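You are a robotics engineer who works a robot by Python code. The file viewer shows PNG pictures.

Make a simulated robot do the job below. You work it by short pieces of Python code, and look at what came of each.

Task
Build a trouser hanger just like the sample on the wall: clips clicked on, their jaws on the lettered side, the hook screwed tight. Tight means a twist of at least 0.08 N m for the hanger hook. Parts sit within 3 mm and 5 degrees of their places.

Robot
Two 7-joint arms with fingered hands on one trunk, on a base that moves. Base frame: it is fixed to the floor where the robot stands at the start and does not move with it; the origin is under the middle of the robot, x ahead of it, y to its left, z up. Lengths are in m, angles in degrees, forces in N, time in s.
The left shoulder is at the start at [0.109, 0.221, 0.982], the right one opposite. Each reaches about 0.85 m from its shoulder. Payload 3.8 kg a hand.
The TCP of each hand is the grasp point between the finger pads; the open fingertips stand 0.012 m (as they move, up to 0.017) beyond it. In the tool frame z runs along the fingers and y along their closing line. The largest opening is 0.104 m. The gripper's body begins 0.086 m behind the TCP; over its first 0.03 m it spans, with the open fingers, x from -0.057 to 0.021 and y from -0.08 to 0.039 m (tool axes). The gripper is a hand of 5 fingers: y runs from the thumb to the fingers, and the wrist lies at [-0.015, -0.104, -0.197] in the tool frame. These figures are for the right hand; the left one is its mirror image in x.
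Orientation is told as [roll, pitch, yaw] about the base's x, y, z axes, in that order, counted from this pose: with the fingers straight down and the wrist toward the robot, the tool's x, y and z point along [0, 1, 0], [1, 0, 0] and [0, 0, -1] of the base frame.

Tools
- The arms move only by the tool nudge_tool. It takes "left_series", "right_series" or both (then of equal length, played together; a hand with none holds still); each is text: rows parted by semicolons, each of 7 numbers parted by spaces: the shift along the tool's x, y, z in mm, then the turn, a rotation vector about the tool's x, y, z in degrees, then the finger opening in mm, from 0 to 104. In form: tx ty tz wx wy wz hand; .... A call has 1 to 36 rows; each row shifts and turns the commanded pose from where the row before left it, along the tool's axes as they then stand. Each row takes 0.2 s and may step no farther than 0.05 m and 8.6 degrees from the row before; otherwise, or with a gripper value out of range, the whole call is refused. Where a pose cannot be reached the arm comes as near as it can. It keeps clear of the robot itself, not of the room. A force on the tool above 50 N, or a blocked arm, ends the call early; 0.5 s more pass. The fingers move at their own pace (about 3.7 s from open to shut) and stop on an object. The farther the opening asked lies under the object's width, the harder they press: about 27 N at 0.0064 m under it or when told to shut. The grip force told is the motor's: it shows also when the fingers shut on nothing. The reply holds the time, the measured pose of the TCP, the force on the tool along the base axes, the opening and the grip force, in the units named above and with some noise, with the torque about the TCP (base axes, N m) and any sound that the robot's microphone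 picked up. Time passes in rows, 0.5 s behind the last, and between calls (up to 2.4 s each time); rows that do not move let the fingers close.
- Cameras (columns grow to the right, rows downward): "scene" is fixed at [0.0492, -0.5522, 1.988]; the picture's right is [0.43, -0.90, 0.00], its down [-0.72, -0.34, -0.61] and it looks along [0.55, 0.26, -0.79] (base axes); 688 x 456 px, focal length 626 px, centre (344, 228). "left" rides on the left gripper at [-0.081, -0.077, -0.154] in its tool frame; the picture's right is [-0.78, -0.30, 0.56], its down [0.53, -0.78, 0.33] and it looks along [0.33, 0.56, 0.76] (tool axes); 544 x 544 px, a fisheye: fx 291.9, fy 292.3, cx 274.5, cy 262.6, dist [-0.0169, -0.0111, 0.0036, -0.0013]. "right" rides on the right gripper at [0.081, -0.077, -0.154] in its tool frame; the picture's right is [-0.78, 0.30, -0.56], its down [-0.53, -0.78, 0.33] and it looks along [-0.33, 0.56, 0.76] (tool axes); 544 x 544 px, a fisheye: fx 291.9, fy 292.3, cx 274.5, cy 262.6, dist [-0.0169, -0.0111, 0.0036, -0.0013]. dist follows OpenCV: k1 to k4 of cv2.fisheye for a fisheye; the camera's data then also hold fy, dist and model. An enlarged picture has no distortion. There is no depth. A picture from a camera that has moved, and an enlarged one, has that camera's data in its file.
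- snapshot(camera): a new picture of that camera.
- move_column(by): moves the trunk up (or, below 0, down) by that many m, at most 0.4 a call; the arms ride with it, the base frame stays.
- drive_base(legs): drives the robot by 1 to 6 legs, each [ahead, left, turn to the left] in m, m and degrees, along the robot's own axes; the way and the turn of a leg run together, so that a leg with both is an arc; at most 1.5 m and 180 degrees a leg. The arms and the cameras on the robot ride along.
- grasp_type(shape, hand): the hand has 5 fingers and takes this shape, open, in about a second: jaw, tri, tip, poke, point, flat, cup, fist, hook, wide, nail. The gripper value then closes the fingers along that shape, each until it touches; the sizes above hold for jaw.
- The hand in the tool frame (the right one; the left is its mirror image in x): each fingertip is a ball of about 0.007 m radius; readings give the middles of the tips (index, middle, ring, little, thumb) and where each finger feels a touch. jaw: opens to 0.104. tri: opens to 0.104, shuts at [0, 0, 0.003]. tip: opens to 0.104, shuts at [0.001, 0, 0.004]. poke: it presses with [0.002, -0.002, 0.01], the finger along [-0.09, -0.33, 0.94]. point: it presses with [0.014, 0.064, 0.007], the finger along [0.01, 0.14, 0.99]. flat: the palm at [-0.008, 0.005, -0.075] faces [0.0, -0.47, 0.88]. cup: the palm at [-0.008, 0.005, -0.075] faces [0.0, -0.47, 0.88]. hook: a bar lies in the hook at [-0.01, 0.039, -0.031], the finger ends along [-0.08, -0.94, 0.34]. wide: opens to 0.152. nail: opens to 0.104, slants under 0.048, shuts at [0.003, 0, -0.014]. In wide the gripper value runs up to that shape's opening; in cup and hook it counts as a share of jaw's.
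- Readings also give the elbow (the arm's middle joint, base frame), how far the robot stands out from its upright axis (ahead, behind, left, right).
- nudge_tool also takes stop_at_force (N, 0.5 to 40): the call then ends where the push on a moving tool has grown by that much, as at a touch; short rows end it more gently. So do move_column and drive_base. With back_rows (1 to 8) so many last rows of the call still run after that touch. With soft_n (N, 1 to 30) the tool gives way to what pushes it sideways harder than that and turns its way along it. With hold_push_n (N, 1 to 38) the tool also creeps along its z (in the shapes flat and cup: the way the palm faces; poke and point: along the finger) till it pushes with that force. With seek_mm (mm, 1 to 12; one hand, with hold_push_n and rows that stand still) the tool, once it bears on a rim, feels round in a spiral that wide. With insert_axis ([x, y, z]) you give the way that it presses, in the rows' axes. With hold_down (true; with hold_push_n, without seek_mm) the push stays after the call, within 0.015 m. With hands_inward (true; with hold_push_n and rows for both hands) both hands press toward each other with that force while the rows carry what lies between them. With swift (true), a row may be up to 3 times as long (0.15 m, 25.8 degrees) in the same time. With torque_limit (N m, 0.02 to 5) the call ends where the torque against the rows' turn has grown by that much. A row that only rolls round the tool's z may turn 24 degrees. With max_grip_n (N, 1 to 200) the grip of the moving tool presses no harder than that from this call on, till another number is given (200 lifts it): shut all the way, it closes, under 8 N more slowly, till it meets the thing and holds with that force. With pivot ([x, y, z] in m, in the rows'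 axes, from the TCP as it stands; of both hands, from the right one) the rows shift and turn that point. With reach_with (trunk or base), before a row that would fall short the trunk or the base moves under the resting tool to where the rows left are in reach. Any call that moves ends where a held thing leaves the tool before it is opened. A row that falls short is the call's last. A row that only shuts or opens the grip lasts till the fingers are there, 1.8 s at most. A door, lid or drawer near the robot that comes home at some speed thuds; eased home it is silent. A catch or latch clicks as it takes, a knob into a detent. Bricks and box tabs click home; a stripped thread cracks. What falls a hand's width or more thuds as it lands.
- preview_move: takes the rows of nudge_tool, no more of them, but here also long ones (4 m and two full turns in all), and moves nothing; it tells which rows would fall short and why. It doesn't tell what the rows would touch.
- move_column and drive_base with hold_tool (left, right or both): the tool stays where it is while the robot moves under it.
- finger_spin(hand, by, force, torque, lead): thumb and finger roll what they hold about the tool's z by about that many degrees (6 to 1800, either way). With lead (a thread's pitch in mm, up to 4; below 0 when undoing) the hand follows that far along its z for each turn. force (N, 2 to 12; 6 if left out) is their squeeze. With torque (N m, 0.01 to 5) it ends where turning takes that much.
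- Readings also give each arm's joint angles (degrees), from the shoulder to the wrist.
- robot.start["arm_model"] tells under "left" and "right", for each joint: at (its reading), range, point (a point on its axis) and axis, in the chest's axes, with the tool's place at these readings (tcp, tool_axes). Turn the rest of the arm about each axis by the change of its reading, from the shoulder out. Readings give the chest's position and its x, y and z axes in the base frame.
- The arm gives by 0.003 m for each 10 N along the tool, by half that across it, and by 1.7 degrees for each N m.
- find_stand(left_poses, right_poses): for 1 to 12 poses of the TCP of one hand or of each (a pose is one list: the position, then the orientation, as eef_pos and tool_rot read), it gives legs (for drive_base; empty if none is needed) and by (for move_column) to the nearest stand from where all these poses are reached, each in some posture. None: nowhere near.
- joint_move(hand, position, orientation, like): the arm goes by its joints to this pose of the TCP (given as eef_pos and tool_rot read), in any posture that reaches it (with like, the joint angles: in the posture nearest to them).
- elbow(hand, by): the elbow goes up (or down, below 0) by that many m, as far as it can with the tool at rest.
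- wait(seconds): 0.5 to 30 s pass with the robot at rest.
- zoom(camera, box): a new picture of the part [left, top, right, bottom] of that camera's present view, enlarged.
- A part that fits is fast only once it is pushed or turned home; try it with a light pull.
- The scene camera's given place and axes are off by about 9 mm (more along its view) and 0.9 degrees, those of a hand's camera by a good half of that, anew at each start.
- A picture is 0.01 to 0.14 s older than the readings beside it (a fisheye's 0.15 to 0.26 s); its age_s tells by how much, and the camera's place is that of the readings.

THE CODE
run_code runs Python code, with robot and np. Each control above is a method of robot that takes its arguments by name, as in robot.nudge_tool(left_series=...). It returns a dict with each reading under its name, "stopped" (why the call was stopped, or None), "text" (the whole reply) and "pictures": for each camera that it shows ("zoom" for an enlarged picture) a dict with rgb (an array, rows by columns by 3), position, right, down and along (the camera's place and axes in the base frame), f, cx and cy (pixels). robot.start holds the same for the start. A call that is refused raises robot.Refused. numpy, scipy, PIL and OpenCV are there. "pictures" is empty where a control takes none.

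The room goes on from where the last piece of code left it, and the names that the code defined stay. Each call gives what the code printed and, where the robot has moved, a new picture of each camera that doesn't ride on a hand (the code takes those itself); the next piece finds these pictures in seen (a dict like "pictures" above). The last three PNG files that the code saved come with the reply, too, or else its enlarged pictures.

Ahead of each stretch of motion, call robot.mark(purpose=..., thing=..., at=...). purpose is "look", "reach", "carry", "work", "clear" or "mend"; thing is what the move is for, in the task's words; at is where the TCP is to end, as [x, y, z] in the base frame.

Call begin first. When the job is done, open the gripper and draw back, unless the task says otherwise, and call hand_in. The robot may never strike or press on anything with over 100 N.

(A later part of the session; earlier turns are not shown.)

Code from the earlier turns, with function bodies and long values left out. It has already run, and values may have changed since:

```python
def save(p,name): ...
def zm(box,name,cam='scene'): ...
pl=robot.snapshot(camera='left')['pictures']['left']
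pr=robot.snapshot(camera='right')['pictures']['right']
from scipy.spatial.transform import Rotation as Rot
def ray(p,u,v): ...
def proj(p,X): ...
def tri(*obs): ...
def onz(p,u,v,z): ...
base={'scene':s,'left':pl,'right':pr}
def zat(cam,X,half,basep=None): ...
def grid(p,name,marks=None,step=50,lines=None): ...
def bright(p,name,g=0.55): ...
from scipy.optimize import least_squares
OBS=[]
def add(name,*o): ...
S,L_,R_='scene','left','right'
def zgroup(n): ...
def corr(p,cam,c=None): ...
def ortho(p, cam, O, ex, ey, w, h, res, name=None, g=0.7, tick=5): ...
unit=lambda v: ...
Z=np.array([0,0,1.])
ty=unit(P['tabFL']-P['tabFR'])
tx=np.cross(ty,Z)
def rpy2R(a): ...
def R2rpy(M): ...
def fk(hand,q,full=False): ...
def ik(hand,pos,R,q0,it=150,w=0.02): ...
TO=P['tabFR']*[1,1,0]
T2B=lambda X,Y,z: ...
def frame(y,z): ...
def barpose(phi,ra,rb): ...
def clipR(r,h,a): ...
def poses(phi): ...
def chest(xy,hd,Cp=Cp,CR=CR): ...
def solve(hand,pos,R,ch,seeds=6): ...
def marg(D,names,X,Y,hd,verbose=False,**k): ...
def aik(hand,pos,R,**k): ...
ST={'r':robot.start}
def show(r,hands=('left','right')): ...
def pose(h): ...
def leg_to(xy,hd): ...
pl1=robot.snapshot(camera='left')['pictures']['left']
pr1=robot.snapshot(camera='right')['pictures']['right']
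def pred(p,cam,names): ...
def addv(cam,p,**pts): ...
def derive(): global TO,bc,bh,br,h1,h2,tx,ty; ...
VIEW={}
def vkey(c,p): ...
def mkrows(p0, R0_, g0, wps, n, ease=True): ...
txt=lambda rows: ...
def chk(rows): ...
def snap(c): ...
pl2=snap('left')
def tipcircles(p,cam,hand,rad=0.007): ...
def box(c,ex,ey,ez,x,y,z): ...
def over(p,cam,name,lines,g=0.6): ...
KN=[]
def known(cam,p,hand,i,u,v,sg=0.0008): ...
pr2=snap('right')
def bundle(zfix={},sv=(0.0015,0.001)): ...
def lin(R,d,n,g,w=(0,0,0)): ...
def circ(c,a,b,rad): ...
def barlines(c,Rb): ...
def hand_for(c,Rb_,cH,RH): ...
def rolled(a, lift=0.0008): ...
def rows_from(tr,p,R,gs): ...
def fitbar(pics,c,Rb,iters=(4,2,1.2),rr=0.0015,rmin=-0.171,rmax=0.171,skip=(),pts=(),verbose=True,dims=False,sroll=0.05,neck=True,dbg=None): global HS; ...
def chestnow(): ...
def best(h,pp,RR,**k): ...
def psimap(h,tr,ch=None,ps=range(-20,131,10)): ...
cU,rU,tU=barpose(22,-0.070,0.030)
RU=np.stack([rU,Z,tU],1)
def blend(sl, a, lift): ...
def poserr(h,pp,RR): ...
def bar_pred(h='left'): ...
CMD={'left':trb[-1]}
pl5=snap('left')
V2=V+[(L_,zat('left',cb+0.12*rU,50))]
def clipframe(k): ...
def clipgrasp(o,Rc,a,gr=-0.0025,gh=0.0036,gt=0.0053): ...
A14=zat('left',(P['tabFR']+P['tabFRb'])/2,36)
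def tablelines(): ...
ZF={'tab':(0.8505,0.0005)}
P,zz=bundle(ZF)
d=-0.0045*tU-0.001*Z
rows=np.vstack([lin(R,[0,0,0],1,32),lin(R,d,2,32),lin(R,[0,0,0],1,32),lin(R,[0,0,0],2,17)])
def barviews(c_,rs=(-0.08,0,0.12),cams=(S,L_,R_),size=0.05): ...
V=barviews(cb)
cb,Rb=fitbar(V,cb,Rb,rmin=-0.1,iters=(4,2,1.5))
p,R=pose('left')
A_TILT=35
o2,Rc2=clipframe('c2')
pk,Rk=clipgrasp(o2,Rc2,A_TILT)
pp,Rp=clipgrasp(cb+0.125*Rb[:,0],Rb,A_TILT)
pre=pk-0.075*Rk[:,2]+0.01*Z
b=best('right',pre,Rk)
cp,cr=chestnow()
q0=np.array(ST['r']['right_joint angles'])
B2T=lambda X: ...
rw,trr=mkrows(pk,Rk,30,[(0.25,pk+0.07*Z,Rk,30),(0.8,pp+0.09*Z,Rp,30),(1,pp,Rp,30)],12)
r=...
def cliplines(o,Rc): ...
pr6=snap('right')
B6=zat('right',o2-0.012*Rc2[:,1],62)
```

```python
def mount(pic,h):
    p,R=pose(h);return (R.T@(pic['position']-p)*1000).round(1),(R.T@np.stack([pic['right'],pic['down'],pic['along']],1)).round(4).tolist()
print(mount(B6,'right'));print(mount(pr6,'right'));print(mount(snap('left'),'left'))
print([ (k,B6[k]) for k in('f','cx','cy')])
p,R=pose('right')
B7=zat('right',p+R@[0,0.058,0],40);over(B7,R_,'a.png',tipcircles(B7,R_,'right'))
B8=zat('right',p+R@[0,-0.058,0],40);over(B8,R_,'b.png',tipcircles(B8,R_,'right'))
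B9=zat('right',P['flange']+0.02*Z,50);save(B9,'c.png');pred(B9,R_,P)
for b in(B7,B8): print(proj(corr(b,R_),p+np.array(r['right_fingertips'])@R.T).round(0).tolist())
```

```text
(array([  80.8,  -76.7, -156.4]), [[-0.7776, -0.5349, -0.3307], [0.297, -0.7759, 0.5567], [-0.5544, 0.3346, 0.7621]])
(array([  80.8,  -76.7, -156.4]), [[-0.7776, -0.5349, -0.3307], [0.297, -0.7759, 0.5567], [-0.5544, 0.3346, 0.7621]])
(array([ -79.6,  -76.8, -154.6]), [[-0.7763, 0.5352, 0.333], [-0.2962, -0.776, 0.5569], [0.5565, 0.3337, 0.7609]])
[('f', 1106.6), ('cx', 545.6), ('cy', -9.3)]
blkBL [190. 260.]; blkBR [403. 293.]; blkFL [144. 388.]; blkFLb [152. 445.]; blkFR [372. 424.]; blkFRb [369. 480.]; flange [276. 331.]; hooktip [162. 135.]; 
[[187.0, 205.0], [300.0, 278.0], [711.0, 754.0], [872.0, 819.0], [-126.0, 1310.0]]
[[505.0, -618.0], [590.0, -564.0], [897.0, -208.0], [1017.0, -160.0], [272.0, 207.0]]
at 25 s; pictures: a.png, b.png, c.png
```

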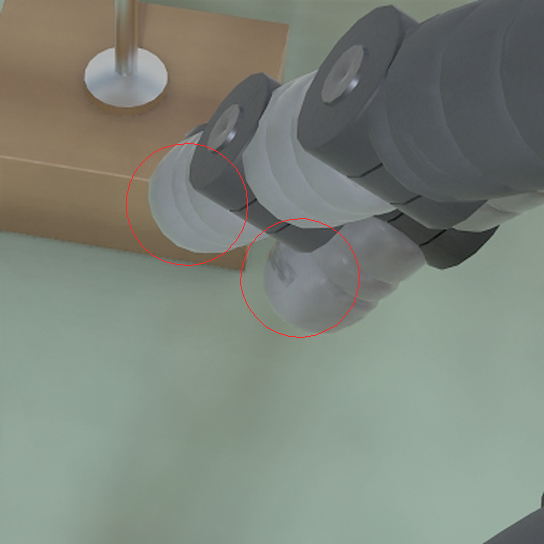

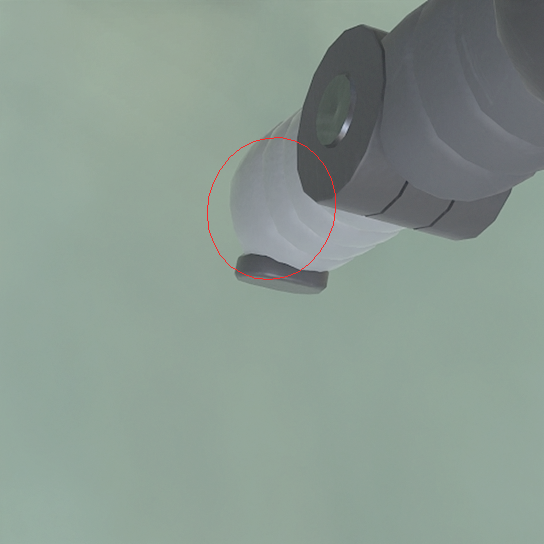

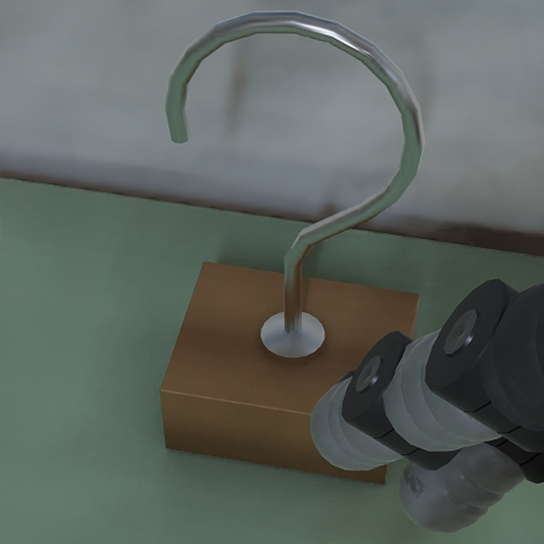

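```python
MNT={'left':np.array([-.081,-.077,-.154]),'right':np.array([.081,-.077,-.154])}
old=[(pl,'left',[0.5524,0.0726,1.1216],[-0.1,0,0]),(pr,'right',[0.3608,-0.3923,1.1407],[0,0,0]),
(pl1,'left',[0.5921,-0.3201,1.12215],[0.1,0.1,-20]),(pr1,'right',[0.25345,-0.6932,1.1404],[0,0,-19.9]),
(pl2,'left',[0.6782,-0.2048,0.8941],[0,0,-19.0]),(pr2,'right',[0.2535,-0.6933,1.1403],[0,0,-19.9]),(pl5,'left',[0.555,-0.3723,0.8617],[88.0,-86.6,-85.5])]
newpos={}
for pic,h,p_,a in old:
    n=np.array(p_)+rpy2R(a)@MNT[h];newpos[vkey(h,pic)]=n;print(h,((pic['position']-n)*1000).round(1))
for lst,ic,ip in((OBS,1,2),(KN,0,1)):
    for o in lst:
        if o[ic]!=S:
            k=vkey(o[ic],o[ip]);o[ip]['raw']=o[ip]['position'];o[ip]['position']=newpos[k]
def fixp(pic,cam):
    if cam!=S and 'raw' not in pic:
        p,R=pose(cam);pic['raw']=pic['position'];pic['position']=p+R@MNT[cam]
    return pic
_zat,_snap=zat,snap
def zat(cam,X,half,basep=None): return fixp(_zat(cam,X,half,basep),cam)
def snap(c): return fixp(_snap(c),c)
for b in(B6,B7,B8,B9,pr6): fixp(b,R_)
addv(R_,B6,c2_front_t=(405,274),c2_jtip_b=(209,263),c2_jtip_t=(180,220),c2_jtop_b=(402,372),c2_jtop_t=(389,335),c2_lip_t=(340,173),c2_rear_t=(435,201))
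addv(R_,B9,blkBL=(205,261),blkBR=(420,295),blkFL=(160,390),blkFLb=(167,447),blkFRb=(385,484),flange=(293,334),hooktip=(179,139))
known(R_,B7,'right',0,208,195);known(R_,B7,'right',1,322,276);known(R_,B8,'right',4,293,204)
P,zz=bundle(ZF);derive()
for k,v in VIEW.items():
    if k in {vkey(o[1],o[2]) for o in OBS}: print(k[0],np.array(k[1:]),np.degrees(v[:3]).round(2),(v[3:]*1000).round(1))
```

```text
left [ 1.3  0.8 -0.8]
right [-0.4  1.2  0.5]
left [ 1.9  1.8 -0.1]
right [0.7 1.5 0.1]
left [1.  0.9 1.2]
right [0.7 1.6 0.3]
left [ 0.7 -0.3  0.3]
rms px 0.5984869935017326 known [0.6 0.8 0.7 0.7 0.7 1.2 0.9 0.4 0.9 0.2 1.1 0.1 0.6]
scene [0.08 0.09 0.09] [-1.  -8.1 -4.9]
left [ 0.68  0.02 -0.4 ] [ 3.  -4.5  4. ]
right [-0.18 -0.42  0.24] [ 1.1  3.2 -3.2]
sd xy [0.5907 0.5031] sd z 0.4392852358413899
{'bar': 0.8612, 'blk': 0.8701, 'clip': 0.8762, 'flange': 0.8723, 'goldA': 0.8722, 'hooktip': 0.9222, 'ring': 0.8667, 'samp_flange': 1.0904, 'tab': 0.8504, 'under': 0.8274}
len 0.3398039569956203 blk 0.049745179109871765 bc [ 0.6379 -0.3266  0.8612] TO [ 0.5313 -0.5134  0.    ] -19.67 -19.32 -97.81 -115.32 jaw -108.39 -125.93
c1_rear_t [ 0.9548 -0.2629  0.8762]
c2_rear_t [ 0.8148 -0.4705  0.8762]
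blue [0.7865 0.0625 0.8667]
flange [ 0.9294 -0.5125  0.8723]
left [ 0.4043 -0.4553  0.7804] [ 0.   -0.02  0.  ] [-0.9  0.3  0.1]
left [ 0.4754 -0.0081  1.2757] [-0.01 -0.03 -0.07] [-0.7  0.2  0.4]
left [ 0.4922 -0.3702  1.2761] [-0.02  0.01  0.01] [-0.4 -0.4  0.6]
left [ 0.579  -0.2563  1.0481] [ 0.07 -0.03  0.02] [ 0.3 -0.6 -0.8]
right [ 0.2086 -0.5908  1.2944] [ 0.01 -0.03  0.02] [-0.5 -0.3 -0. ]
right [ 0.2838 -0.3113  1.2947] [-0.01  0.02  0.  ] [ 0.7  0.4 -0.6]
right [ 0.7081 -0.4808  1.1119] [ 0.01 -0.03  0.01] [-0.4 -0.6  0.4]
at 25 s; pictures: none, as the robot has not moved
```

```python
A_TILT=40
o2,Rc2=clipframe('c2');pk,Rk=clipgrasp(o2,Rc2,A_TILT)
GAP={'left':17,'right':102}
def go(h,wps,n,frm='cmd',ease=True,extra=None,preview=False,**kw):
    p,R=CMD[h] if frm=='cmd' else pose(h)
    rows,tr=mkrows(p,R,GAP[h],wps,n,ease)
    if extra is not None: rows=np.vstack([rows,extra])
    print(chk(rows))
    if preview: print(robot.preview_move(**{h+'_series':txt(rows)})['text']);return tr
    r=show(robot.nudge_tool(**{h+'_series':txt(rows)},**kw),[h]);GAP[h]=rows[-1,6]
    CMD[h]=(wps[-1][1],wps[-1][2]) if not r['stopped'] else pose(h)
    poserr(h,wps[-1][1],wps[-1][2]);return r
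r=go('right',[(0.6,pk+0.028*Z-0.005*Rk[:,2],Rk,42),(1,pk,Rk,42)],12)
print(r['right_fingertips']);p,R=pose('right');print([(Rc2.T@(p+R@np.array(t)-o2)*1000).round(1) for t in r['right_fingertips']])
pr7=snap('right');B10=zat('right',o2-0.008*Rc2[:,1],75);over(B10,R_,'a.png',cliplines(o2,Rc2)+tipcircles(B10,R_,'right'),g=0.9)
```

```text
max step 9.5 mm 1.0 deg
stopped: None clock 27.4 {'left_touch': [[-0.0073, 0.0125, 0.0042], [0.0106, 0.0123, 0.0041], [0.0265, 0.0112, 0.0013], None, [0.0003, -0.0108, 0.0029]], "right joints allow a turn about the tool's z of": [40.0, -50.0]}
right [0.8041, -0.4552, 0.8682] [39.8, 0.0, -25.1] F [0.4, -0.6, -0.8] M [-0.01, -0.01, 0.0] gap 0.0417 g 0.0 q [106.3, 15.5, -74.7, 51.8, 78.4, -46.3, 53.5]
err mm [-0.8 -0.2 -0.2] deg [-0.18  0.09  0.13]
[[0.0093, 0.0277, 0.0039], [-0.0088, 0.0286, 0.0049], [-0.0247, -0.0072, -0.0558], [-0.0366, -0.0081, -0.0618], [-0.0005, -0.0286, 0.0029]]
[array([ -8. ,  -3.4, -20.7]), array([  4.4,   9.9, -21.6]), array([-32.1,  61.1,  14.1]), array([-29.1,  74. ,  14.9]), array([-2.5,  4.9, 35.6])]
at 27 s; pictures: scene, a.png
```

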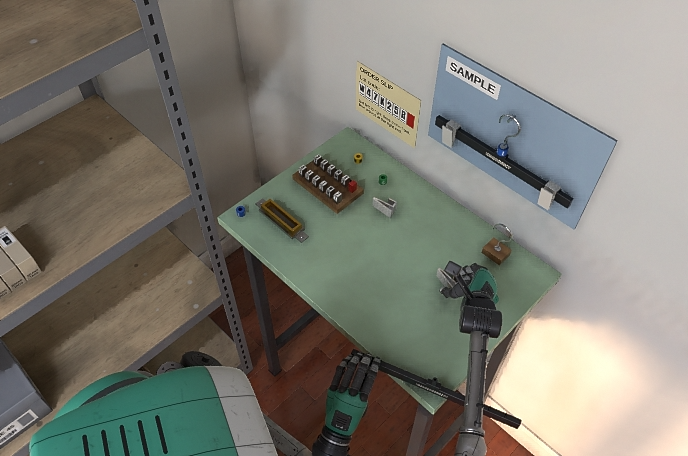

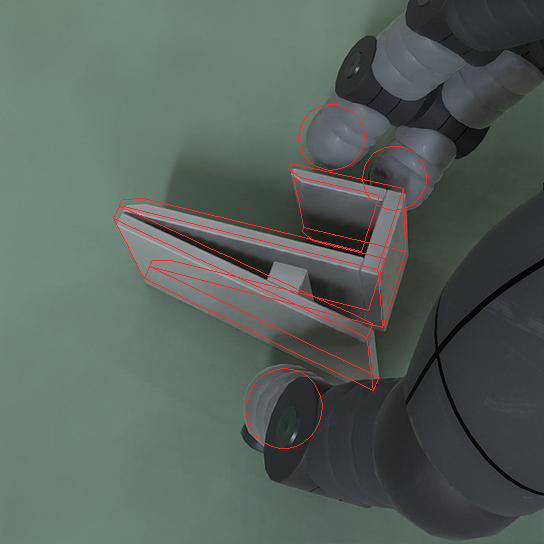

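```python
pk2=pk-0.0008*Z-0.001*Rc2[:,2]
r=go('right',[(1,pk2,Rk,34)],1,extra=lin(Rk,[0,0,0],2,22))
print(r['right_fingertips']);p,R=pose('right');print([(Rc2.T@(p+R@np.array(t)-o2)*1000).round(1) for t in r['right_touch'] if t])
oH,RcH=R.T@(o2-p),R.T@Rc2
snap('right');B10=zat('right',o2-0.008*Rc2[:,1],75);over(B10,R_,'a.png',cliplines(o2,Rc2),g=0.9)
```

```text
max step 1.3 mm 0.0 deg
stopped: None clock 28.9 {'left_mean force': [-0.01, 0.09, -0.04], 'left_touch': [[-0.0071, 0.013, 0.0044], [0.0113, 0.0117, 0.0037], [0.0266, 0.011, 0.0009], None, [0.0, -0.0108, 0.0038]], 'right_mean force': [-0.22, 0.04, -0.09], 'right_touch': [[0.0081, 0.0165, 0.0032], [-0.0089, 0.017, 0.003], None, None, [0.0006, -0.0133, 0.0017]], "right joints allow a turn about the tool's z of": [40.0, -50.0]}
right [0.8045, -0.4564, 0.8674] [39.8, 0.0, -25.1] F [0.3, 0.3, -0.1] M [-0.01, 0.01, 0.0] gap 0.0266 g 23.7 q [106.2, 15.3, -74.6, 51.3, 78.5, -46.3, 53.1]
err mm [-1.3 -0.9 -0.2] deg [-0.18  0.09  0.13]
[[0.0092, 0.0208, 0.003], [-0.0085, 0.0213, 0.0031], [-0.0249, -0.0066, -0.0626], [-0.0356, -0.0082, -0.0686], [0.0011, -0.0185, 0.0013]]
[array([ -7. ,  -1. , -10.4]), array([  3.8,  12.1, -10.9]), array([-3.3,  5.7, 19.4])]
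at 29 s; pictures: scene, a.png
```

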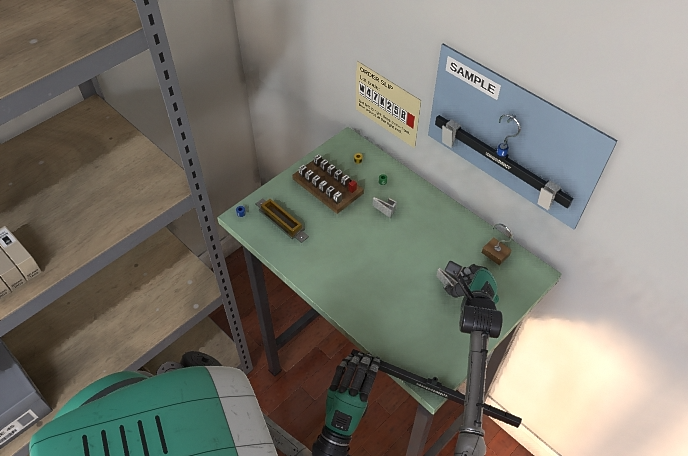

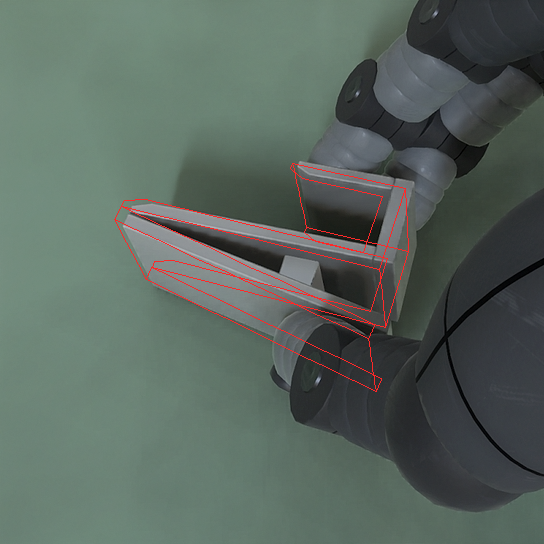

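```python
pp,Rp=hand_for(cb+0.125*Rb[:,0],Rb,oH,RcH)
Rmid=Rot.from_rotvec(0.08*Rot.from_matrix(Rp@Rk.T).as_rotvec()).as_matrix()@Rk
above=pp+0.062*Z+0.006*Rb[:,2]
wps=[(0.22,pk2+0.06*Z+0.06*(pp-pk2),Rmid,21),(0.85,above+0.025*Z,Rp,21),(1,above,Rp,21)]
tr=go('right',wps,22,preview=True,extra=lin(Rp,pp-above-0.006*Z,4,21))
print([ (Rb.T@(a+b@[0.086,-0.085,-0.165]-cb)).round(2).tolist() for a,b in tr[::3]])
```

```text
max step 37.1 mm 11.1 deg
every row is in reach
right fingertips at the last pose, as now bent (base frame): [[0.581, -0.614, 0.855], [0.581, -0.625, 0.869], [0.553, -0.586, 0.922], [0.551, -0.588, 0.935], [0.542, -0.618, 0.861]]
[[-0.04, 0.19, -0.15], [-0.05, 0.23, -0.14], [-0.06, 0.25, -0.13], [-0.08, 0.24, -0.07], [-0.08, 0.19, 0.02], [-0.06, 0.14, 0.09], [-0.06, 0.13, 0.1], [-0.06, 0.11, 0.1]]
at 29 s; pictures: scene
```

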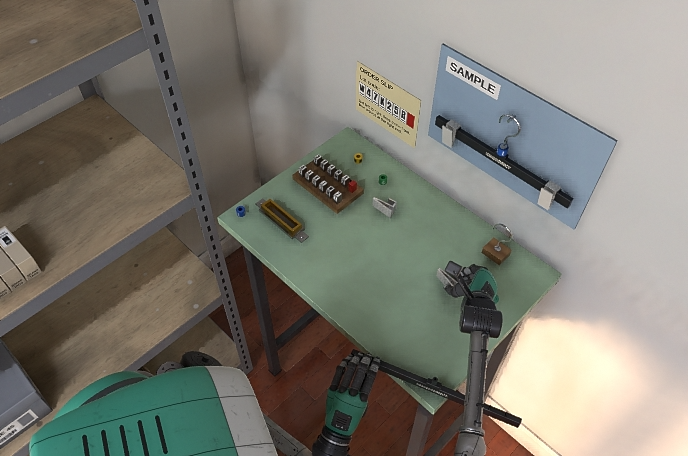

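```python
_mk=mkrows
def mkrows(p,R,g,wps,n,ease=True):
    while True:
        rows,tr=_mk(p,R,g,wps,n,ease)
        if np.linalg.norm(rows[:,:3],axis=1).max()<46 and np.linalg.norm(rows[:,3:6],axis=1).max()<8.3: return rows,tr
        n+=1
def slerp(Ra,Rb_,s_): return Rot.from_rotvec(s_*Rot.from_matrix(Rb_@Ra.T).as_rotvec()).as_matrix()@Ra
wps=[(0.2,pk2+0.06*Z+0.06*(pp-pk2),slerp(Rk,Rp,.1),21),(0.82,above+0.03*Z-0.05*(pp-pk2),slerp(Rk,Rp,.9),21),(1,above,Rp,21)]
robot.mark(purpose='carry',thing='first clip',at=pp.round(4).tolist())
r=go('right',wps,22);print(r['right_fingertips'],r['right_elbow'],r['left_eef_pos'],r['chest position'])
V=barviews(cb,rs=(-0.04,0.04,0.135),size=0.045)
cb,Rb=fitbar(V,cb,Rb,rmin=-0.1,iters=(3,2,1.5));print(cb,Rot.from_matrix(RU.T@Rb).as_rotvec(degrees=True))
p,R=pose('right');oc,Rc=p+R@oH,R@RcH
B11=zat('right',oc-0.012*Z,65);over(B11,R_,'a.png',[],g=0.8)
B12=zat('right',oc-0.04*Z,95);over(B12,R_,'b.png',barlines(cb,Rb),g=0.7)
A15=zat('left',oc-0.02*Z,45);over(A15,L_,'c.png',[],g=1)
CK={'front_t':(-13,15.6,9.1),'rear_t':(-13,15.6,-9.2),'lip_t':(-13,-8,-9.2),'jtip_t':(-13,-38,12.2),'jtip_b':(13,-38,12.2),'jtop_t':(-13,17.5,22.7),'jtop_b':(13,17.5,22.7),'lip_b':(13,-8,-9.2),'ftip_t':(-13,-38,7.6),'in_r':(-13,11.6,-6.4),'in_f':(-13,11.6,6.4),'rear_b':(13,15.6,-9.2),'front_b':(13,15.6,9.1)}
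def predclip(pic,cam,oc,Rc): print({k:proj(corr(pic,cam),oc+Rc@np.array(v)/1000)[0].round(0).tolist() for k,v in CK.items()})
predclip(B11,R_,oc,Rc);predclip(A15,L_,oc,Rc)
```

```text
max step 32.3 mm 8.2 deg
stopped: None clock 34.0 {'left_touch': [[-0.005, 0.0131, 0.0037], [0.0116, 0.0121, 0.0041], [0.0273, 0.0109, 0.0001], None, [0.0003, -0.0117, 0.0027]], 'right_touch': [[0.0084, 0.0171, 0.003], [-0.0086, 0.0177, 0.003], None, None, [0.0012, -0.0127, 0.002]], "right joints allow a turn about the tool's z of": [110.0, -150.0]}
right [0.5545, -0.617, 0.9312] [-50.2, -0.4, -0.1] F [-0.8, 1.0, 0.5] M [0.01, 0.03, 0.02] gap 0.0265 g 23.5 q [133.8, 46.5, -100.6, 114.9, 47.5, -91.6, 28.7]
err mm [ 0.2  0.6 -0.2] deg [ 0.16  0.1  -0.16]
[[0.0088, 0.0206, 0.0035], [-0.0085, 0.0213, 0.0031], [-0.025, -0.0032, -0.0668], [-0.0371, -0.006, -0.0708], [0.0011, -0.0185, 0.0013]] [0.2001, -0.6985, 1.0641] [0.561, -0.3722, 0.861] [0.1159, -0.2244, 0.9944]
n [(33, 0.97), (21, 0.45), (38, 0.55), (39, 0.11), (80, 0.08), (39, 0.14), (63, 0.09), (51, 0.14)] neck 42 0.11 moved [-0.2  0.6 -2. ] [-0.15  0.54 -0.16]
[ 0.5683 -0.4966  0.8626] [ 0.4821 -1.7664  0.0089]
{'front_t': [416.0, 281.0], 'rear_t': [447.0, 186.0], 'lip_t': [314.0, 156.0], 'jtip_t': [106.0, 222.0], 'jtip_b': [143.0, 292.0], 'jtop_t': [404.0, 362.0], 'jtop_b': [412.0, 424.0], 'lip_b': [331.0, 231.0], 'ftip_t': [117.0, 200.0], 'in_r': [419.0, 195.0], 'in_f': [397.0, 260.0], 'rear_b': [450.0, 260.0], 'front_b': [423.0, 349.0]}
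{'front_t': [103.0, 385.0], 'rear_t': [97.0, 434.0], 'lip_t': [151.0, 445.0], 'jtip_t': [263.0, 392.0], 'jtip_b': [374.0, 304.0], 'jtop_t': [103.0, 342.0], 'jtop_b': [182.0, 267.0], 'lip_b': [227.0, 381.0], 'ftip_t': [257.0, 409.0], 'in_r': [107.0, 428.0], 'in_f': [111.0, 394.0], 'rear_b': [164.0, 375.0], 'front_b': [177.0, 318.0]}
at 34 s; pictures: scene, a.png, b.png, c.png
```

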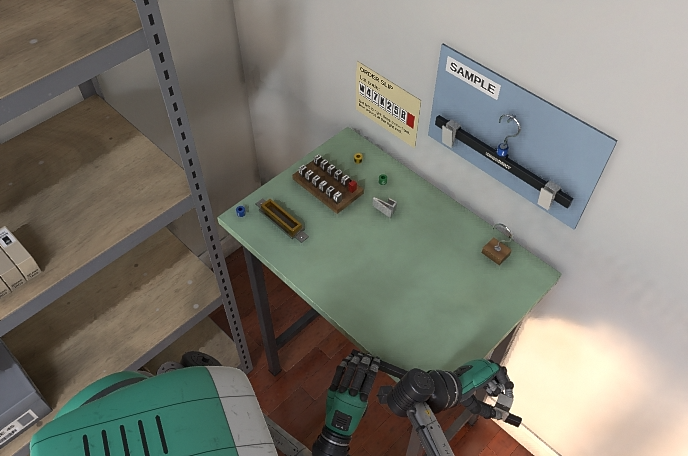

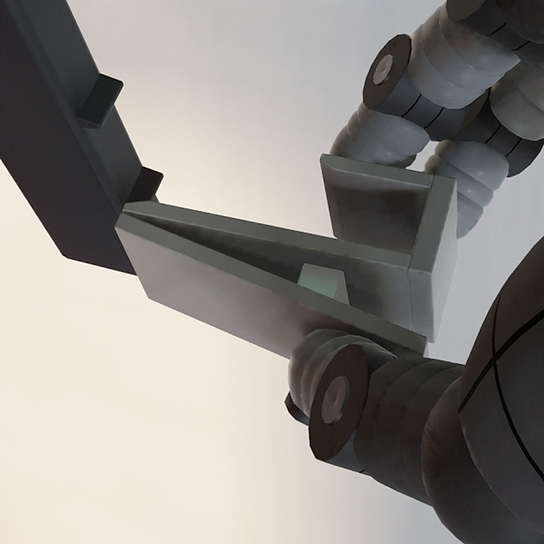

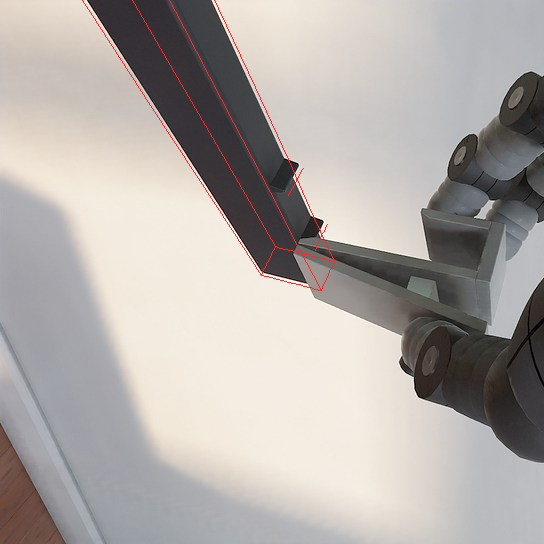

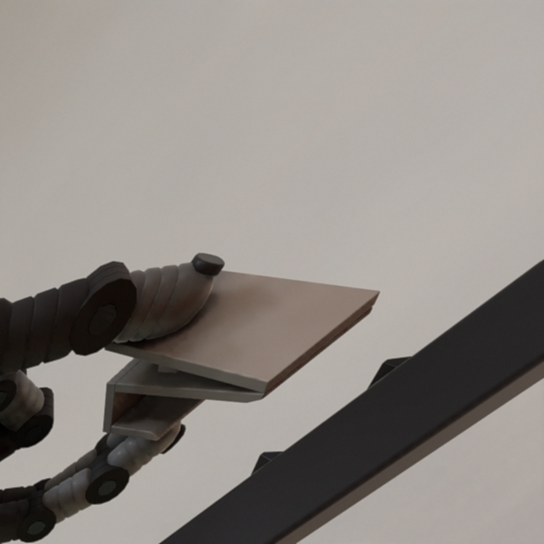

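```python
def fitpts(obs,o,Rm,model=CK,sp=0.003,sr=0.1):
    def f(x):
        R2=Rm@Rot.from_rotvec(x[:3]).as_matrix();o2_=o+Rm@x[3:];res=[]
        for cam,pic,d in obs:
            for k,(u,v) in d.items():
                a,b=ray(corr(pic,cam),u,v);res+=list(np.cross(b,o2_+R2@np.array(model[k])/1000-a)/0.0004)
        return np.r_[res,x[:3]/sr,x[3:]/sp]
    so=least_squares(f,np.zeros(6),x_scale=1e-3);print('res mm',(np.linalg.norm(so.fun[:-6].reshape(-1,3),axis=1)*.4).round(1),'moved',(so.x[3:]*1000).round(1),np.degrees(so.x[:3]).round(1))
    return o+Rm@so.x[3:],Rm@Rot.from_rotvec(so.x[:3]).as_matrix()
ob=[(R_,B11,dict(front_t=(430,273),rear_t=(455,179),lip_t=(322,154),jtip_t=(114,227),jtip_b=(149,298),ftip_t=(126,203),in_r=(431,187),in_f=(411,254))),
    (L_,A15,dict(front_t=(107,382),rear_t=(103,432),lip_t=(159,441),jtip_t=(267,383),jtip_b=(379,292),ftip_t=(263,399)))]
def rel(oc,Rc,seat): print('clip in bar',(Rb.T@(oc-cb)*1000-[seat*1000,0,0]).round(1),Rot.from_matrix(Rb.T@Rc).as_rotvec(degrees=True).round(1))
for o_ in(ob[:1],ob[1:],ob):
    oc1,Rc1=fitpts(o_,oc,Rc);rel(oc1,Rc1,0.125)
X,e=tri((corr(B11,R_),101,125),(corr(A15,L_),261,452));print('rib',Rb.T@(X-cb)*1000,e)
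def onplane(pic,cam,u,v,X0,n):
    o,d=ray(corr(pic,cam),u,v);return o+d*((X0-o)@n)/(d@n)
for pic,cam,u_,v_ in[(B11,R_,101,125),(B11,R_,123,83),(B11,R_,163,175),(A15,L_,261,452),(A15,L_,386,359)]:
    print(cam,[(Rb.T@(onplane(pic,cam,u_,v_,cb+hh*Rb[:,1],Rb[:,1])-cb)*1000).round(1) for hh in(.016,.017)])
over(B11,R_,'a.png',cliplines(oc1,Rc1)+barlines(cb,Rb),g=0.8);over(A15,L_,'b.png',cliplines(oc1,Rc1)+barlines(cb,Rb),g=0.8)
S5=zat('scene',cb+0.13*rU+0.02*Z,25);over(S5,S,'c.png',cliplines(oc1,Rc1)+barlines(cb,Rb),g=0.8)
```

```text
res mm [0.2 0.2 0.  0.2 0.1 0.2 0.4 0. ] moved [-0.2  1.5 -0.9] [-2.6 -0.8 -0.4]
clip in bar [-0.7 63.   7.5] [-2.5 -1.5 -0.4]
res mm [0.5 0.1 0.7 0.1 0.5 0.2] moved [ 1.9 -0.1 -0.2] [-2.7 -1.  -0.6]
clip in bar [ 1.5 61.4  8.3] [-2.7 -1.7 -0.6]
res mm [0.3 0.6 0.7 0.7 0.6 0.7 1.  0.4 1.3 0.7 0.7 0.6 0.6 0.8] moved [ 2.7  0.7 -1.8] [-2.9 -1.1 -0.6]
clip in bar [ 2.2 62.2  6.6] [-2.9 -1.8 -0.6]
rib [109.0598  15.979    4.8219] [1.0, 1.0]
right [array([107.9,  16. ,   4.3]), array([106.2,  17. ,   5.3])]
right [array([107.8,  16. ,  -5. ]), array([106.1,  17. ,  -3.9])]
right [array([139. ,  16. ,  -4.9]), array([136.9,  17. ,  -3.8])]
left [array([109.2,  16. ,   6. ]), array([110.8,  17. ,   4.4])]
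left [array([140.7,  16. ,   5.7]), array([142.6,  17. ,   4.1])]
at 34 s; pictures: a.png, b.png, c.png
```

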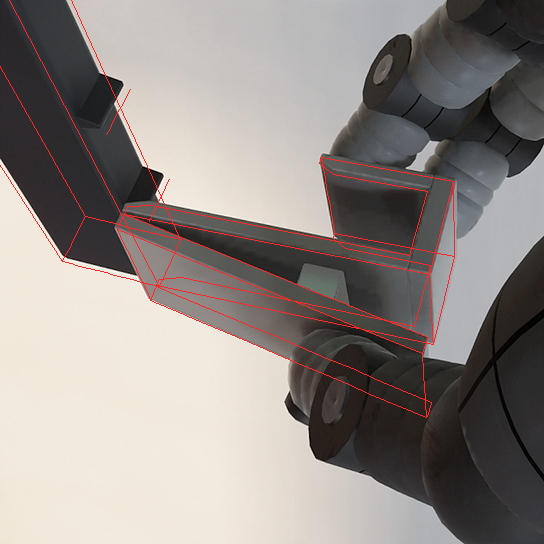

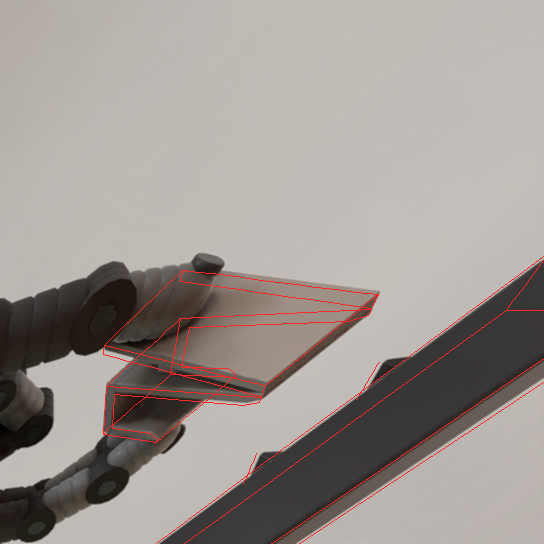

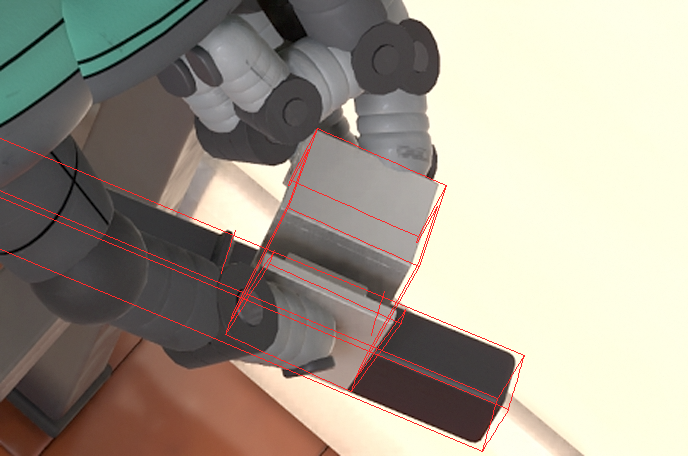

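```python
SEAT=0.1244
def cmd_for(h,pt,Rt):
    # command that brings the measured pose to (pt,Rt), keeping the present offset
    p,R=pose(h);pc,Rc_=CMD[h];return pc+(pt-p),Rt@R.T@Rc_
p,R=pose('right');oH,RcH=R.T@(oc1-p),R.T@Rc1
tgt=lambda hh,tt=0,rr=0:cmd_for('right',*hand_for(cb+Rb@[SEAT+rr,hh,tt],Rb,oH,RcH))
r=go('right',[(0.45,*tgt(0.046,0.004),21),(1,*tgt(0.027,0.0008),21)],6)
V=barviews(cb,rs=(-0.04,0.05,0.14),size=0.045)
cb,Rb=fitbar(V,cb,Rb,rmin=-0.1,iters=(2,1.5),skip=[(0.1,0.15)]);print(cb,Rot.from_matrix(RU.T@Rb).as_rotvec(degrees=True))
p,R=pose('right');oc,Rc=p+R@oH,R@RcH;rel(oc,Rc,SEAT)
def look3(X,lines,hs=(55,40,20)):
    out=[]
    for cam,hh,n in zip((R_,L_,S),hs,'abc'):
        if cam!=S: snap(cam)
        z=zat(cam,X,hh);over(z,cam,n+'.png',lines,g=0.75);out.append(z)
    return out
W=look3(oc-0.015*Z,cliplines(oc,Rc)+barlines(cb,Rb))
```

```text
max step 7.6 mm 1.6 deg
stopped: None clock 35.4 {'left_touch': [[-0.0061, 0.0132, 0.0041], [0.0116, 0.0115, 0.0039], [0.0267, 0.011, -0.0005], None, [-0.0001, -0.0116, 0.0031]], 'right_touch': [[0.0085, 0.0172, 0.0042], [-0.0092, 0.017, 0.0025], None, None, [0.0004, -0.0129, 0.0025]], "right joints allow a turn about the tool's z of": [70.0, -170.0]}
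right [0.5595, -0.6149, 0.8959] [-51.1, -3.4, 1.9] F [0.5, 0.4, 0.9] M [0.02, 0.01, -0.01] gap 0.026 g 21.1 q [129.8, 47.8, -102.9, 118.2, 39.6, -88.9, 33.5]
err mm [-0.3 -0.   0.1] deg [-0.08 -0.03  0.07]
n [(52, 0.06), (28, 0.22), (29, 0.11), (39, 0.29), (51, 0.11), (0, nan), (8, 0.14), (8, 0.34)] neck 68 0.05 moved [-0.9 -0.3  0.6] [1.13 0.2  0.15]
[ 0.5677 -0.4958  0.8623] [ 1.6079 -1.5653  0.1729]
clip in bar [ 1.5 27.4  0.6] [-1.   0.   0.1]
at 35 s; pictures: scene, a.png, b.png, c.png
```

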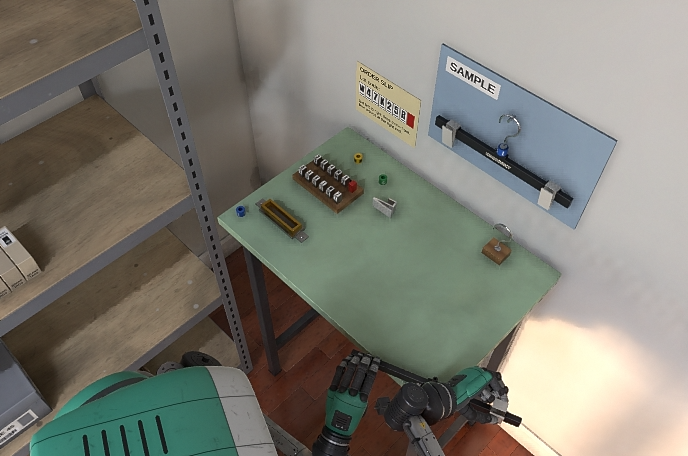

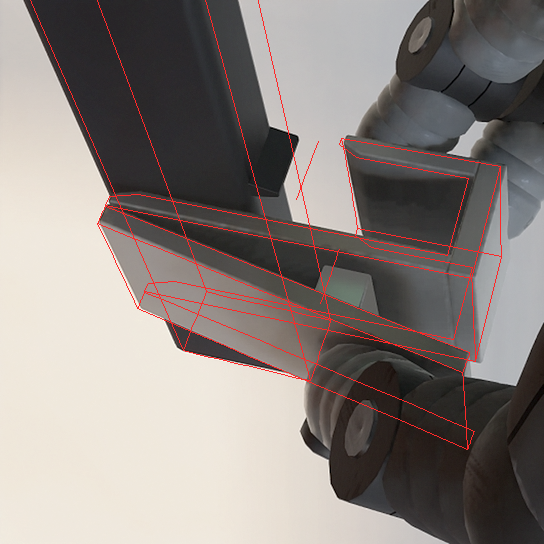

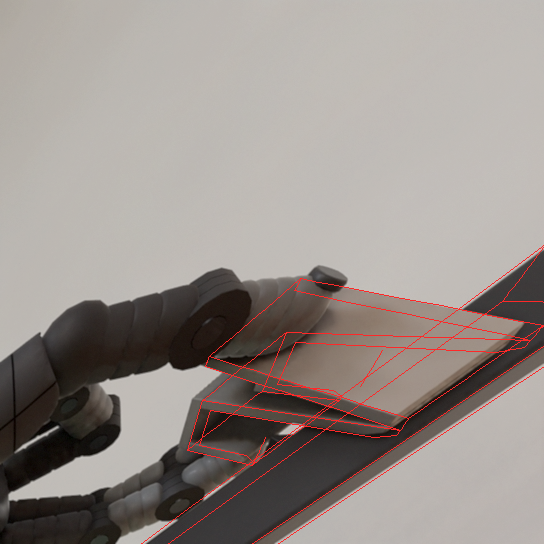

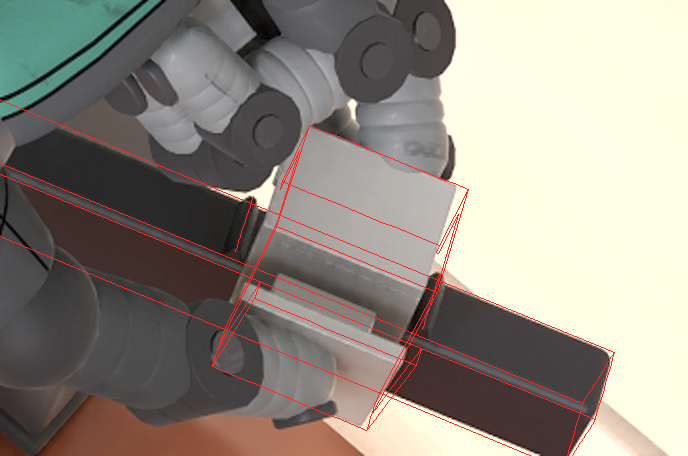

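```python
print((W[0]['raw']-W[0]['position'])*1000,(W[1]['raw']-W[1]['position'])*1000,(B11['raw']-B11['position'])*1000)
W=look3(oc-0.012*Z,[],hs=(55,48,20))
for w,c in zip(W,(R_,L_,S)): predclip(w,c,oc,Rc)
```

```text
[0.0779 0.6941 0.0572] [-0.6245  1.4247  0.2193] [-0.4452 -0.0991 -0.1075]
{'front_t': [451.0, 279.0], 'rear_t': [480.0, 167.0], 'lip_t': [321.0, 138.0], 'jtip_t': [76.0, 224.0], 'jtip_b': [117.0, 309.0], 'jtop_t': [442.0, 373.0], 'jtop_b': [448.0, 450.0], 'lip_b': [337.0, 229.0], 'ftip_t': [89.0, 197.0], 'in_r': [448.0, 178.0], 'in_f': [427.0, 256.0], 'rear_b': [481.0, 257.0], 'front_b': [455.0, 362.0]}
{'front_t': [213.0, 388.0], 'rear_t': [199.0, 435.0], 'lip_t': [262.0, 450.0], 'jtip_t': [413.0, 405.0], 'jtip_b': [543.0, 315.0], 'jtop_t': [220.0, 345.0], 'jtop_b': [309.0, 270.0], 'lip_b': [346.0, 388.0], 'ftip_t': [401.0, 422.0], 'in_r': [211.0, 431.0], 'in_f': [222.0, 397.0], 'rear_b': [271.0, 378.0], 'front_b': [295.0, 321.0]}
{'front_t': [272.0, 227.0], 'rear_t': [304.0, 126.0], 'lip_t': [277.0, 182.0], 'jtip_t': [208.0, 365.0], 'jtip_b': [361.0, 428.0], 'jtop_t': [250.0, 298.0], 'jtop_b': [410.0, 364.0], 'lip_b': [432.0, 245.0], 'ftip_t': [216.0, 340.0], 'in_r': [295.0, 151.0], 'in_f': [272.0, 221.0], 'rear_b': [462.0, 190.0], 'front_b': [431.0, 292.0]}
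at 35 s; pictures: a.png, b.png, c.png
```

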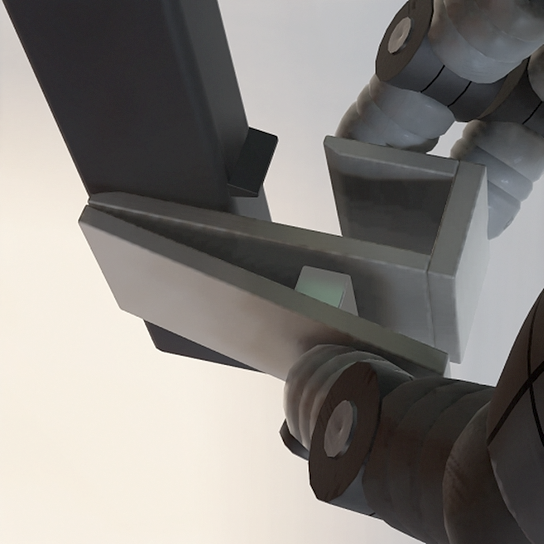

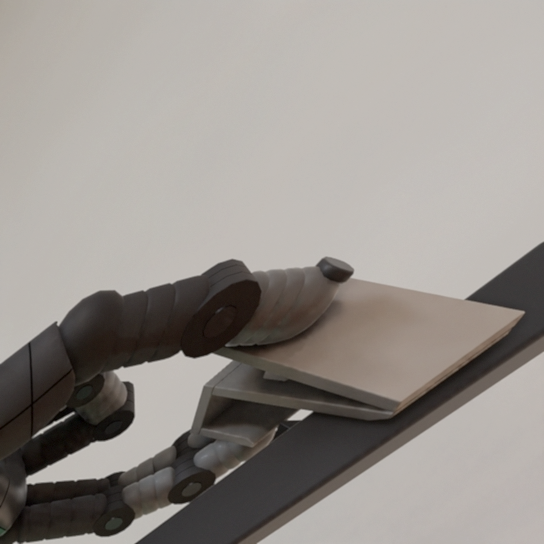

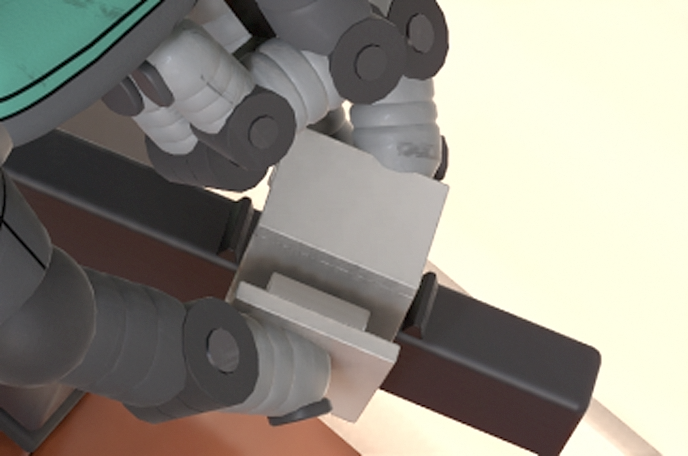

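```python
ob=[(L_,W[1],dict(front_t=(205,385),rear_t=(191,432),lip_t=(252,447),jtip_t=(400,403),jtip_b=(525,313),ftip_t=(390,418))),
    (S,W[2],dict(front_t=(258,227),rear_b=(449,185),front_b=(418,290),jtop_t=(235,297),jtop_b=(396,363),jtip_b=(354,424)))]
Vb=[v for v in V if v[0]!=R_]+[(L_,W[1]),(S,W[2])]
cb,Rb=fitbar(Vb,cb,Rb,rmin=-0.1,iters=(2,1.5),skip=[(0.09,0.145)]);print(cb,Rot.from_matrix(RU.T@Rb).as_rotvec(degrees=True))
oc1,Rc1=fitpts(ob,oc,Rc,sp=0.01);rel(oc1,Rc1,SEAT)
for u_,v_ in[(247,199),(230,250),(433,274),(420,327)]: print((Rb.T@(onplane(W[2],S,u_,v_,cb+.016*Rb[:,1],Rb[:,1])-cb)*1000).round(1))
oc2,Rc2_=fitpts([(R_,W[0],dict(front_t=(452,278),rear_t=(483,166),lip_t=(326,136),jtip_t=(78,221),jtip_b=(121,309),ftip_t=(92,195),in_r=(455,177),in_f=(431,256)))],oc,Rc)
for u_,v_ in[(257,191),(278,137)]: print('right cam rib rel. clip',[(Rb.T@(onplane(W[0],R_,u_,v_,oc2-hh*Rb[:,1],Rb[:,1])-oc2)*1000).round(1) for hh in(.012,.0135)])
```

```text
n [(52, 0.09), (25, 0.2), (28, 0.09), (39, 0.34), (47, 0.1), (11, 0.11), (28, 0.15)] neck 60 0.08 moved [-0.   0.  -0.1] [0.41 0.06 0.02]
[ 0.5678 -0.4958  0.8623] [ 2.0131 -1.5081  0.2006]
res mm [0.6 0.7 0.3 0.1 0.1 0.2 0.1 0.5 0.1 0.3 0.2 0.4] moved [-1.8  2.6  1.7] [0.7 0.2 1. ]
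clip in bar [-0.3 29.9  2.2] [-0.7  0.2  1.1]
[109.4  16.   -4.9]
[109.3  16.    4.4]
[140.6  16.   -5.1]
[141.1  16.    4.3]
res mm [0.3 0.2 0.1 0.1 0.1 0.1 0.4 0.2] moved [-1.3  0.9  0.5] [ 0.9 -0.4  0.9]
right cam rib rel. clip [array([-21.7, -12. ,   6.9]), array([-17.3, -13.5,   4.4])]
right cam rib rel. clip [array([-21.9, -12. ,  -2. ]), array([-17.4, -13.5,  -4.7])]
at 35 s; pictures: none, as the robot has not moved
```

```python
pc,Rc_=CMD['right'];Rn=Rot.from_rotvec(-np.radians(1.0)*Rb[:,2]).as_matrix()@Rc_
p1=pc+Rb@[0.0004,0,-0.0016]-0.004*Z;dn=-unit(Rb[:,1]+Z)
robot.mark(purpose='work',thing='first clip',at=(p1+0.026*dn).round(4).tolist())
p_before=pose('right')[0]
r=go('right',[(0.16,p1,Rn,20),(1,p1+0.025*dn,Rn,20)],14,ease=False,stop_at_force=7)
print(Rb.T@(pose('right')[0]-p_before)*1000,r['left_contact_force'],r['left_eef_pos'])
W=look3(cb+SEAT*Rb[:,0],barlines(cb,Rb),hs=(55,45,20))
```

```text
max step 2.4 mm 0.6 deg
stopped: None clock 38.6 {'left_touch': [[-0.0067, 0.0133, 0.0033], [0.0108, 0.0135, 0.0044], [0.0269, 0.0112, 0.0003], None, [-0.0003, -0.0113, 0.0018]], 'right_touch': [[0.0087, 0.0166, 0.0032], [-0.0072, 0.0172, 0.0025], None, None, [-0.0004, -0.0128, 0.0022]], "right joints allow a turn about the tool's z of": [50.0, -180.0]}
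right [0.5616, -0.6155, 0.8674] [-49.9, -3.6, 1.7] F [1.0, -0.7, 2.7] M [0.0, -0.04, 0.02] gap 0.0259 g 25.0 q [127.4, 47.8, -105.1, 118.1, 37.0, -86.9, 36.5]
err mm [-0.3 -0.2  0.6] deg [ 0.12 -0.21 -0.1 ]
[  0.5445 -28.5577  -1.0872] [-0.1, -0.9, 0.7] [0.5599, -0.3718, 0.8612]
at 39 s; pictures: scene, a.png, b.png, c.png
```

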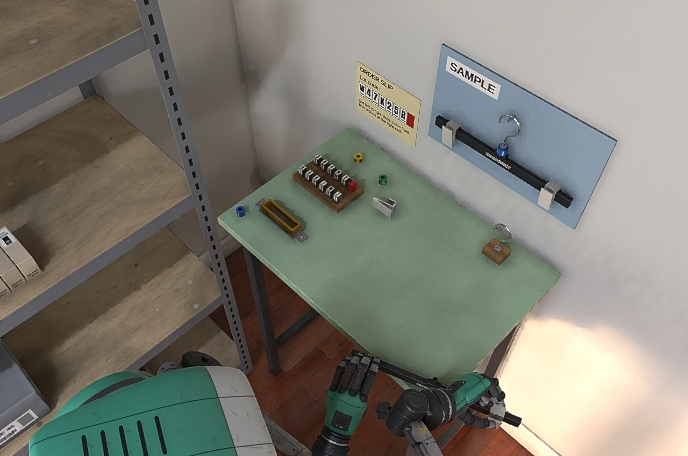

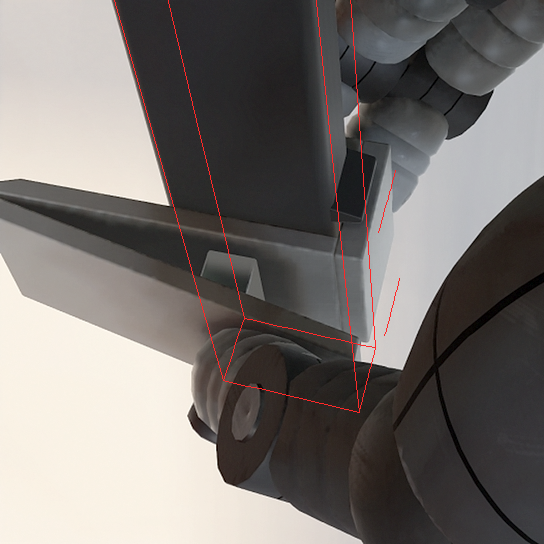

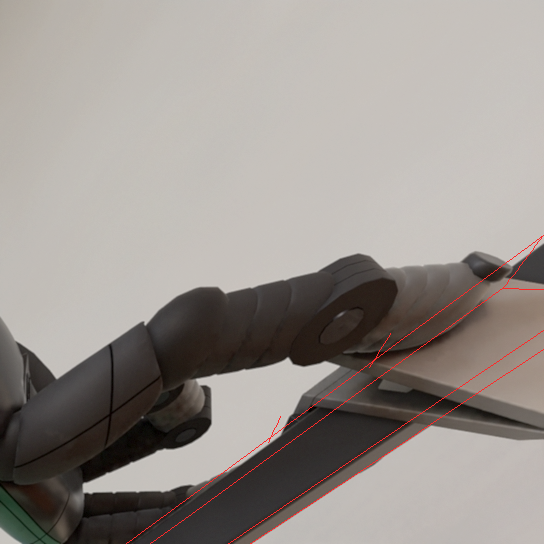

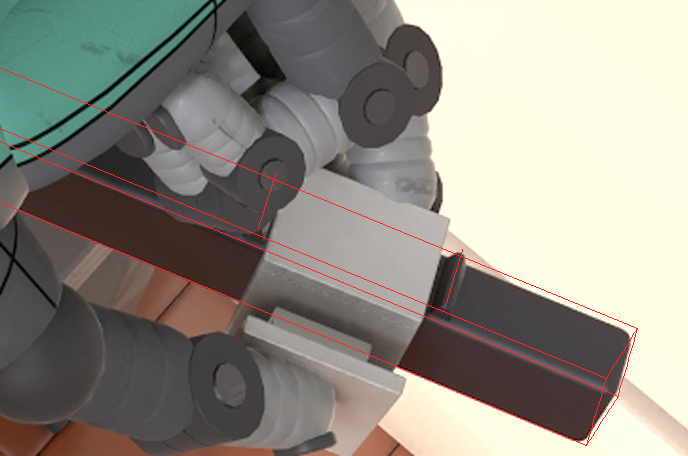

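```python
pc,Rn=CMD['right']
r=go('right',[(1,pc+0.011*dn,Rn,20)],10,ease=False,stop_at_force=16)
print(Rb.T@(pose('right')[0]-p_before)*1000,r['left_contact_force'],r['left_eef_pos'],r['left_finger_gap']);print([l for l in r['text'].split('\n') if not l.startswith(('left','right','chest'))])
W=look3(cb+SEAT*Rb[:,0],[],hs=(55,45,20))
```

```text
max step 1.1 mm 0.0 deg
stopped: None clock 41.1 {'left_touch': [[-0.0072, 0.0131, 0.0039], [0.0117, 0.0134, 0.0042], [0.0269, 0.0131, 0.0012], None, [-0.0002, -0.0104, 0.0027]], 'right_touch': [[0.0072, 0.0173, 0.0029], [-0.0096, 0.0167, 0.0023], None, None, [-0.001, -0.0129, 0.0016]], "right joints allow a turn about the tool's z of": [50.0, -190.0], 'heard': 'snap'}
right [0.5619, -0.6164, 0.8631] [-50.1, -4.2, 1.6] F [-0.4, -2.1, 13.4] M [-0.03, -0.02, -0.02] gap 0.0261 g 25.1 q [126.6, 47.6, -105.4, 118.0, 35.6, -86.9, 37.3]
err mm [-0.2 -1.1  7.3] deg [-0.06 -0.82 -0.21]
[  1.4358 -32.8678  -1.2223] [0.6, -2.2, 6.6] [0.5595, -0.3724, 0.8649] 0.0186
['clock: 41.1', 'trunk travel left (down, up): [-0.084, 0.372]', 'robot x, y, heading: [0.0472, -0.2007, -20.1]', 'stands out: [0.675, 0.369, 0.345, 0.486]', 'heard: snap']
at 41 s; pictures: scene, a.png, b.png, c.png
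```

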